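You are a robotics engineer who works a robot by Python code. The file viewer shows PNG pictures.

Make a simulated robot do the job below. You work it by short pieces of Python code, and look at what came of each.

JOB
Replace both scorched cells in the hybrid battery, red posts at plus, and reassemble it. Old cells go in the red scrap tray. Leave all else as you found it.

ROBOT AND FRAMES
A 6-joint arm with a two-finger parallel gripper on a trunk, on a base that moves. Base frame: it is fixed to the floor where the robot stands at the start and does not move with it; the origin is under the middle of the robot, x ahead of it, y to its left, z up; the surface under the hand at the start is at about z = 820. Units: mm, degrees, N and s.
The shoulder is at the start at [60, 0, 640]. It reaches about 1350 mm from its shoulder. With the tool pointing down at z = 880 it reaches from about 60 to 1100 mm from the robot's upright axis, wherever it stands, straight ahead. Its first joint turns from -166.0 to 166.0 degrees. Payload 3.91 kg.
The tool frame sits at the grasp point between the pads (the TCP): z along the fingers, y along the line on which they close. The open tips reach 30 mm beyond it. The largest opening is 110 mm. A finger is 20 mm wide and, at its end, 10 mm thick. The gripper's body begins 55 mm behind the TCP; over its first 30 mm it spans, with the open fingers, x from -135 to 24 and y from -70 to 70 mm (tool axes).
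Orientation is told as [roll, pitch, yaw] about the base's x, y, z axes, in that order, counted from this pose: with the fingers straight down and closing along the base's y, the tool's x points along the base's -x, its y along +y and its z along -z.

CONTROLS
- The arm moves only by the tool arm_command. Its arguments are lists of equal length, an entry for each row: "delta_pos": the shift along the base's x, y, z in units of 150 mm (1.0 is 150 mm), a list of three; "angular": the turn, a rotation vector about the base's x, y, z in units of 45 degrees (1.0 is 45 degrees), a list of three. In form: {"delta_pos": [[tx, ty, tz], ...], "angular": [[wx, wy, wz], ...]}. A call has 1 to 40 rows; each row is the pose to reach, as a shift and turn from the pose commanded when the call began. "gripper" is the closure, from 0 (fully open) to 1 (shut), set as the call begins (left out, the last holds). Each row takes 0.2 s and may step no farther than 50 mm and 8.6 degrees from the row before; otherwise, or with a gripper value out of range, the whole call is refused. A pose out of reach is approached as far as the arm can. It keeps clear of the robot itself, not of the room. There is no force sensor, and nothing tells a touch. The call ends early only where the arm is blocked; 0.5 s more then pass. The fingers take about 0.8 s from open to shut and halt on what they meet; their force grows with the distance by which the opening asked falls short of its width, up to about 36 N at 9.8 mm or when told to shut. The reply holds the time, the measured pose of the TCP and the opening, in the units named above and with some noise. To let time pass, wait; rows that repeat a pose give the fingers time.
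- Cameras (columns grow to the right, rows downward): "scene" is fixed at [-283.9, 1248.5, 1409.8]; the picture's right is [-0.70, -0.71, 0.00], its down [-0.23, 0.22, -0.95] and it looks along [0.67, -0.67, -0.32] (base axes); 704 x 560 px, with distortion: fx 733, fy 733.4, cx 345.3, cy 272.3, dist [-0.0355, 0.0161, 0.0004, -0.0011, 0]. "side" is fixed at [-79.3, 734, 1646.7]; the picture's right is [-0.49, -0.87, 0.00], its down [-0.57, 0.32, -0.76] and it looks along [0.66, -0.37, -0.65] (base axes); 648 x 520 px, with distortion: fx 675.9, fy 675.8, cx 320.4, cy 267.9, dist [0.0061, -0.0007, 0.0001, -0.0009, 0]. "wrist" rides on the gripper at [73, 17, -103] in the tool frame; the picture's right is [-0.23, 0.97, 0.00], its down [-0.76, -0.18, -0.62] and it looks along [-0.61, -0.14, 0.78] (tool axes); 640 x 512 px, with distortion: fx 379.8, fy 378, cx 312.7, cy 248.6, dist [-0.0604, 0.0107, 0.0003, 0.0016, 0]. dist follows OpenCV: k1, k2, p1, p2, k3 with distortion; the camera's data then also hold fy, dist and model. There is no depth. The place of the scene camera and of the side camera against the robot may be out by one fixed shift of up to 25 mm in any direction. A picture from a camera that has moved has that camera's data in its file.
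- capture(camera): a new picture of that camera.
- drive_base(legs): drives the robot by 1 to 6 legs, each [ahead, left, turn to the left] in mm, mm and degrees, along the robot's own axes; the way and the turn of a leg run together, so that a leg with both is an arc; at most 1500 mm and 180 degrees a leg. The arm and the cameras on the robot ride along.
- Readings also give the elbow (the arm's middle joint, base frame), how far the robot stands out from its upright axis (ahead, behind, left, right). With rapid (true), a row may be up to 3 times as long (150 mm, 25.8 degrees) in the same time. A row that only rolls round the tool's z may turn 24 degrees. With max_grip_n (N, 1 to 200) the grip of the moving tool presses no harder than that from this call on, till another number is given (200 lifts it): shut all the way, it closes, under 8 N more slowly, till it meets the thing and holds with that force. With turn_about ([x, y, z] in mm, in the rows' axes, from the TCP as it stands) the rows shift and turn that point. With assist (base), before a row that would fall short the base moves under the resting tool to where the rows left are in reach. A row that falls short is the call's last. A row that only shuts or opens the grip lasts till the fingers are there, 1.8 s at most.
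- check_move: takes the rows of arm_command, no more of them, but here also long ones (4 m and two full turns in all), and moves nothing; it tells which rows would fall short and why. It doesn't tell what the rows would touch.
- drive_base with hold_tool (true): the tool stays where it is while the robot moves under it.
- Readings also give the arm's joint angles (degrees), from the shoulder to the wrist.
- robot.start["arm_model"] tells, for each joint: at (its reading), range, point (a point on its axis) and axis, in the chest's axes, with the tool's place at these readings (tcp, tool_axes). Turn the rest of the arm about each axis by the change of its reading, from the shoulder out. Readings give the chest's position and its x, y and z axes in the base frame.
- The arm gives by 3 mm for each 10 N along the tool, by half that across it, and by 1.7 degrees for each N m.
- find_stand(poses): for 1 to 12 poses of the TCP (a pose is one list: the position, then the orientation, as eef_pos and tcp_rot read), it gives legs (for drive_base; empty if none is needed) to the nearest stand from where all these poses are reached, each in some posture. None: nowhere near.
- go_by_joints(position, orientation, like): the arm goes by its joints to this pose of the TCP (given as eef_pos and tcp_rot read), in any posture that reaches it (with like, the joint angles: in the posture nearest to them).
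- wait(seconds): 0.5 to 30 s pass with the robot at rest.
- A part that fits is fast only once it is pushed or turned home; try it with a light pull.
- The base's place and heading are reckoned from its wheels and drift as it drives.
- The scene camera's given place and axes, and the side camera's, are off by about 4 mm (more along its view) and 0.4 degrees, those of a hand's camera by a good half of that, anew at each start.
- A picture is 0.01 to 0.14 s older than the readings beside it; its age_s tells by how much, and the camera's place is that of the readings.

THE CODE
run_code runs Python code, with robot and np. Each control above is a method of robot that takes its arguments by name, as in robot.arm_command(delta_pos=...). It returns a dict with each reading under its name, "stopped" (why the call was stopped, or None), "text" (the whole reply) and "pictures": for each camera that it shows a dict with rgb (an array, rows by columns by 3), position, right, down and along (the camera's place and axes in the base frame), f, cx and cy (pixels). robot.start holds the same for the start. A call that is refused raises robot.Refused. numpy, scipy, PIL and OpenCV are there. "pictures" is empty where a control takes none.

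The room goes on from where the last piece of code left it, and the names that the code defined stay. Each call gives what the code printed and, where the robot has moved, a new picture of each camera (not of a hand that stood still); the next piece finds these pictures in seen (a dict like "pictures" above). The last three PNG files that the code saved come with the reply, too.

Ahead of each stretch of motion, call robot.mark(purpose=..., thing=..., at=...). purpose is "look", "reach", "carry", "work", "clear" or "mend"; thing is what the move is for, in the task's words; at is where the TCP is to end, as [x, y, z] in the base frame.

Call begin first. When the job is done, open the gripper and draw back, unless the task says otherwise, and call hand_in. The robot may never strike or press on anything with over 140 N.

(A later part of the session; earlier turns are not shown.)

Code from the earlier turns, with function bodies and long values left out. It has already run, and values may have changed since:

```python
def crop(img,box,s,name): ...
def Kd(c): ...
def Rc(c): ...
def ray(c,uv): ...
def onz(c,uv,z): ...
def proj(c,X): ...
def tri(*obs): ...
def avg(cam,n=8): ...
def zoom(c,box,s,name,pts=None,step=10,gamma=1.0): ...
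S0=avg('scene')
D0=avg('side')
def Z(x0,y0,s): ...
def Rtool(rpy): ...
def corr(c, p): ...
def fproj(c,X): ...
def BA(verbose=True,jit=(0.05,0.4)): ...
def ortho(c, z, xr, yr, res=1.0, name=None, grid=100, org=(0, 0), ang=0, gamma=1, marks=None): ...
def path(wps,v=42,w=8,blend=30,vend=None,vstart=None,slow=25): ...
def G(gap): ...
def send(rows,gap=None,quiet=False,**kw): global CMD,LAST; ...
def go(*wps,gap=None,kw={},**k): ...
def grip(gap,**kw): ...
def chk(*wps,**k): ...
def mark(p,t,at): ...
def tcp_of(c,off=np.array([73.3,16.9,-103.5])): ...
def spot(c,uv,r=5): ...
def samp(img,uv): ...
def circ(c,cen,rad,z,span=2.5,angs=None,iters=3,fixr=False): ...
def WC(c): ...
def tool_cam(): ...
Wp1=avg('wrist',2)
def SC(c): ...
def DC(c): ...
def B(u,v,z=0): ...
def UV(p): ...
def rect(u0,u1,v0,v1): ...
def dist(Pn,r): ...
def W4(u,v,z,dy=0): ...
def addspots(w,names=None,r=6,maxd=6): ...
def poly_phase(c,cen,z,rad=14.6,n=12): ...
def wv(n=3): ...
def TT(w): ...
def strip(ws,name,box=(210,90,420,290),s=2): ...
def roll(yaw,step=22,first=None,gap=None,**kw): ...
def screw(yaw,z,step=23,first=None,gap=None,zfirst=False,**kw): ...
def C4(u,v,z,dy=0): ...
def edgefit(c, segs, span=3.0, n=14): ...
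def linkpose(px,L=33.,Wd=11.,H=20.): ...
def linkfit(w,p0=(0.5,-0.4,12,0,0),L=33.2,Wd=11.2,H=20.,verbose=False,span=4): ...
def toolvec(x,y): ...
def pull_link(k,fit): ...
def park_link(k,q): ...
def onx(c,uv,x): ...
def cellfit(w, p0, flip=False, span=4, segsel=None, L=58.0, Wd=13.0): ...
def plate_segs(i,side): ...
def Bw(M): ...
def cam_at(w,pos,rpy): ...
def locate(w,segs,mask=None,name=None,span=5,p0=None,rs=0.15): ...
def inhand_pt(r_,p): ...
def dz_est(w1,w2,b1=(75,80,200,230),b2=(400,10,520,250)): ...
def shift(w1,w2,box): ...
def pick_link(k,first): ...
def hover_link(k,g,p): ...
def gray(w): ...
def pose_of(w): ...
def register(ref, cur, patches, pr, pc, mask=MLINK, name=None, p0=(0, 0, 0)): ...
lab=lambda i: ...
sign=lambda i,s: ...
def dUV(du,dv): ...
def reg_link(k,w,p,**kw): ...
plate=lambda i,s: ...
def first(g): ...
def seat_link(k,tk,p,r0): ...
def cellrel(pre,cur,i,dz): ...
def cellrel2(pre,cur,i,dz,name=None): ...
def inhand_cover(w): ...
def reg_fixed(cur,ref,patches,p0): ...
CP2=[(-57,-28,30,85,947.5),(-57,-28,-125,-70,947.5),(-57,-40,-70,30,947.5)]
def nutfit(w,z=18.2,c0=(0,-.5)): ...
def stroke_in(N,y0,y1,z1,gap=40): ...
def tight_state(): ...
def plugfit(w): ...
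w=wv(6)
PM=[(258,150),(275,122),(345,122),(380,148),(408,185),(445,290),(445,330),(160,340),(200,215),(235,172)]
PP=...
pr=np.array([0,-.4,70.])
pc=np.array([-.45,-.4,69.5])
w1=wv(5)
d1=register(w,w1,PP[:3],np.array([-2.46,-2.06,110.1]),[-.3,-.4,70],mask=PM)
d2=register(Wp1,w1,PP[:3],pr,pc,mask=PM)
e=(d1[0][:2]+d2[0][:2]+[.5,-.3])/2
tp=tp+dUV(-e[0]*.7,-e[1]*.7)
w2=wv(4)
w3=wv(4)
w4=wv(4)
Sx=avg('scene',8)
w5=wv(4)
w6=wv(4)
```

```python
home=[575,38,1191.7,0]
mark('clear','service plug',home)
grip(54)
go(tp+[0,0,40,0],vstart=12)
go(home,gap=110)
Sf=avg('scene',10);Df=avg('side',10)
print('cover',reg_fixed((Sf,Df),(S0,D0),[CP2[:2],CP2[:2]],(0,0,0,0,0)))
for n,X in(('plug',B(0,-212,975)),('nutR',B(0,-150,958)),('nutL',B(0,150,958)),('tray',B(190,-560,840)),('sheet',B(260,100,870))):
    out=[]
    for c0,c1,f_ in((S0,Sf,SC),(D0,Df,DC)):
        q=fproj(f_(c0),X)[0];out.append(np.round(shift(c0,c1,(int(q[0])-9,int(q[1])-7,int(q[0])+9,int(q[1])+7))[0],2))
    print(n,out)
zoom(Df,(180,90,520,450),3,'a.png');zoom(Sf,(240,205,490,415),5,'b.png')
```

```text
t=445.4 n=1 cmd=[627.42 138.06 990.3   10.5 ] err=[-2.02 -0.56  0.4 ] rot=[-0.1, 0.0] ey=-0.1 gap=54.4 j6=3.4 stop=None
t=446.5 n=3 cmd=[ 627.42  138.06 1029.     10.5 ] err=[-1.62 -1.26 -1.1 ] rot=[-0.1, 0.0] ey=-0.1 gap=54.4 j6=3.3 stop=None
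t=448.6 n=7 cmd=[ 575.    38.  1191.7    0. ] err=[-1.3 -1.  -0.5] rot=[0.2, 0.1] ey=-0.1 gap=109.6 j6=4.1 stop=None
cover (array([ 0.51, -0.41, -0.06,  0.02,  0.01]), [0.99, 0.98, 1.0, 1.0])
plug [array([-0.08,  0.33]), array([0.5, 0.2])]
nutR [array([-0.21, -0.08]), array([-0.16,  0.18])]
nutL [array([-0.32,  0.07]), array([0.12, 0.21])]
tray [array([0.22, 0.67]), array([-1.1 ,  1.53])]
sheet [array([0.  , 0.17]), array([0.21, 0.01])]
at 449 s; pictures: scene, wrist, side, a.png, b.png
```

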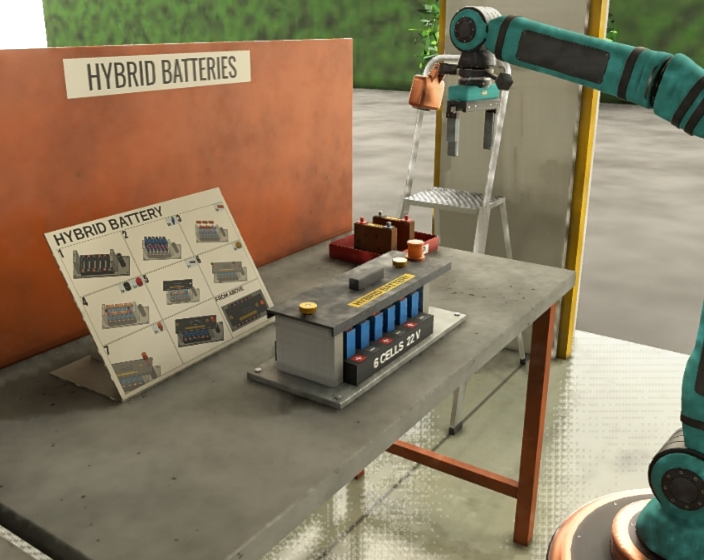

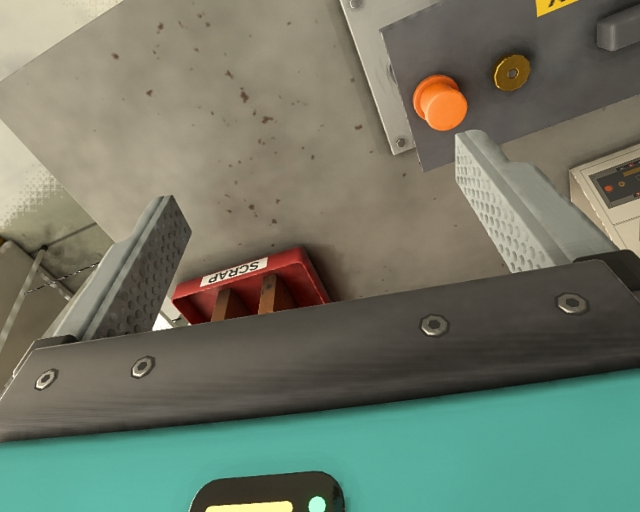

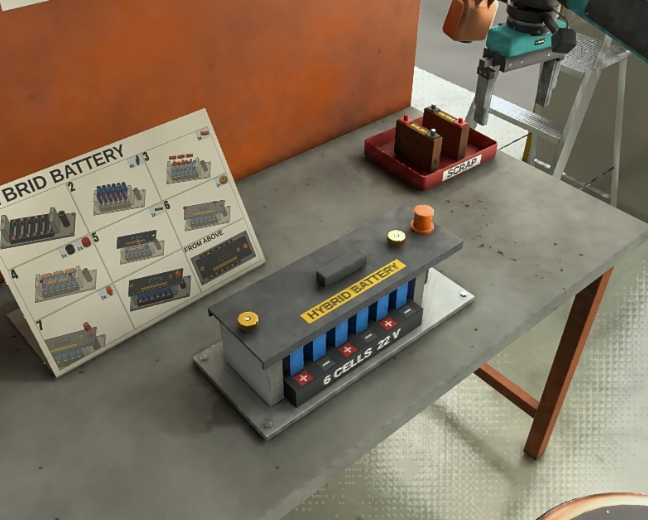

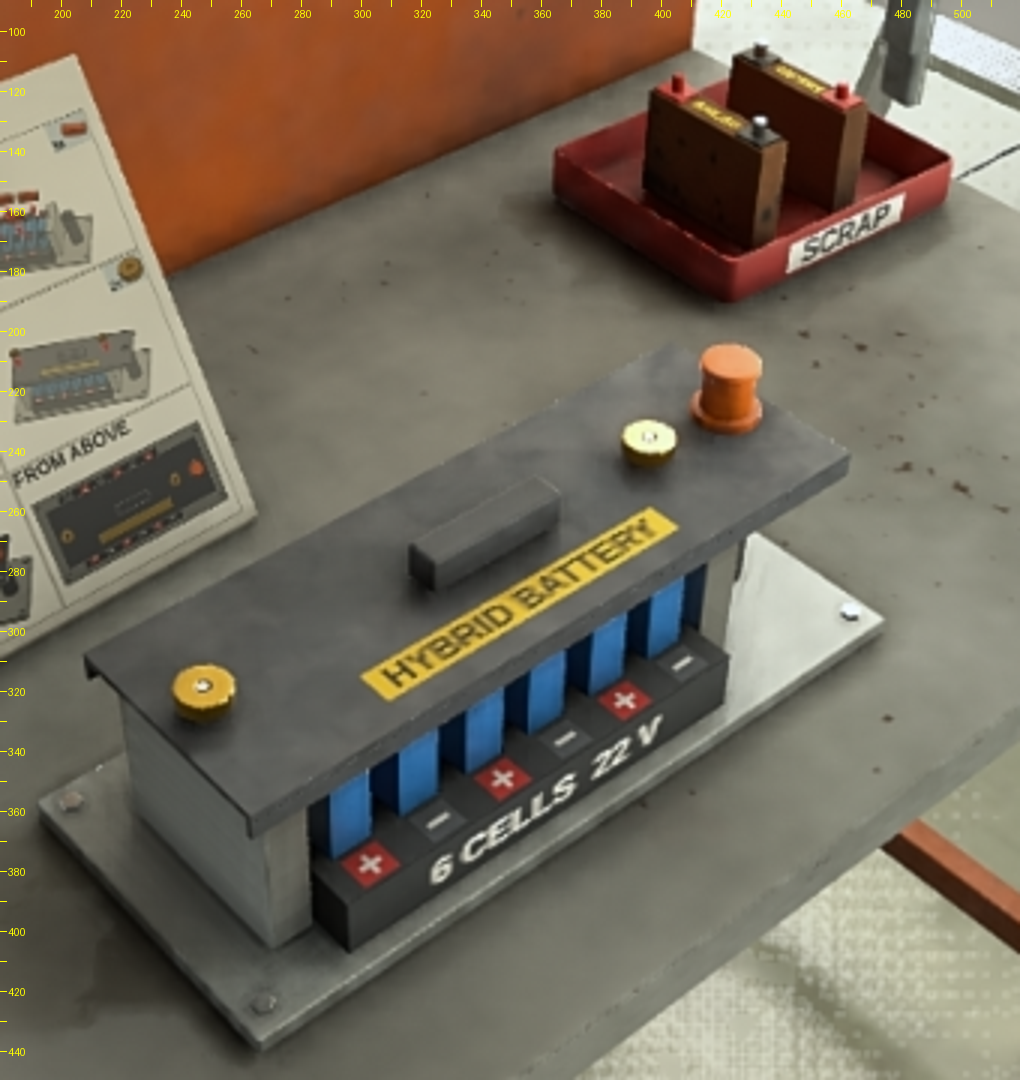

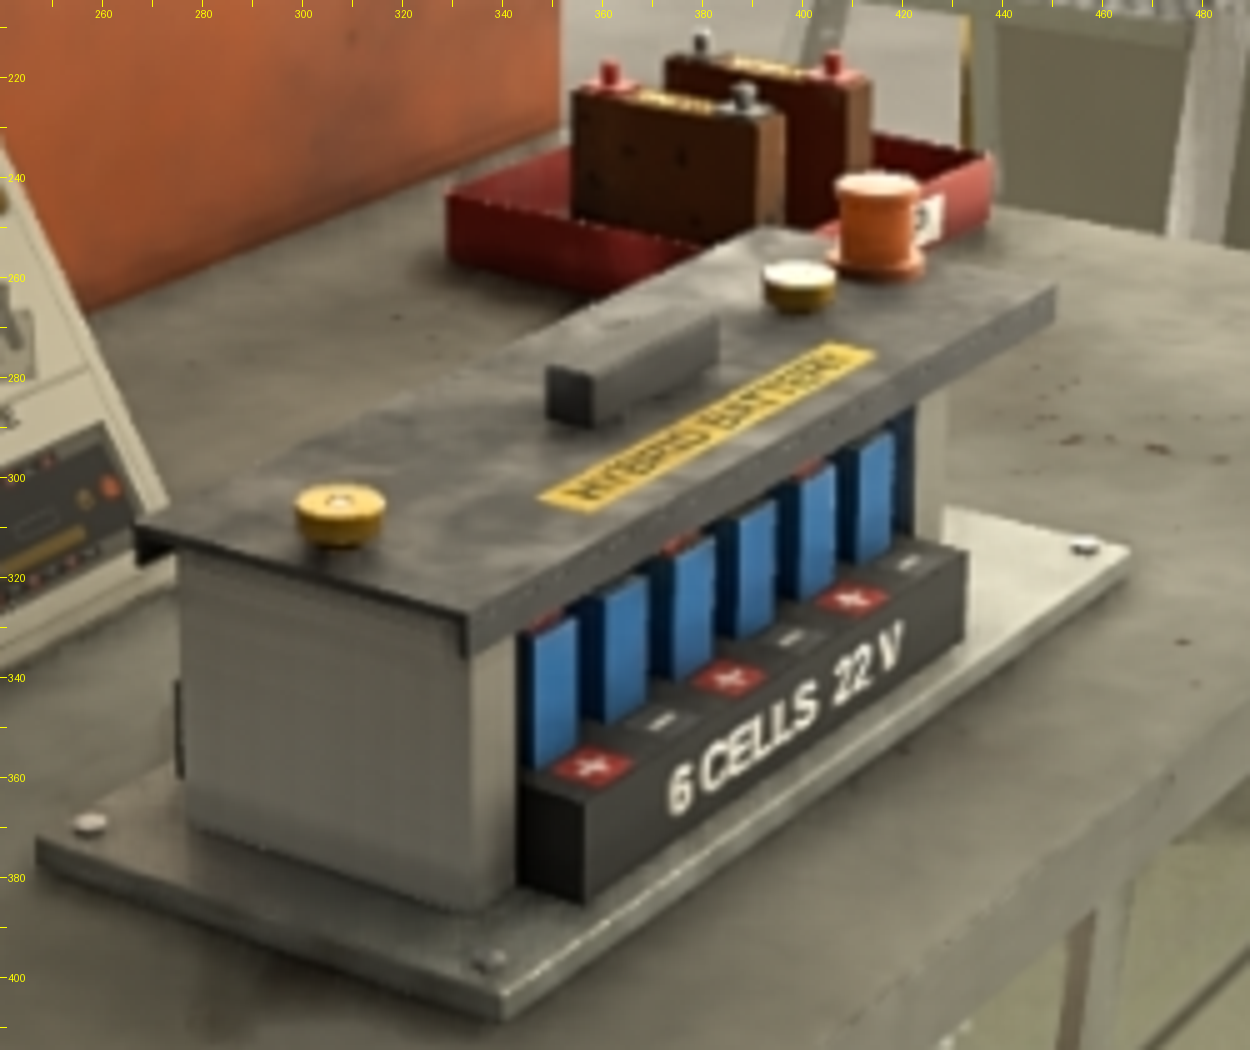

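Request:
hand_in()

```text
Handed in.
```

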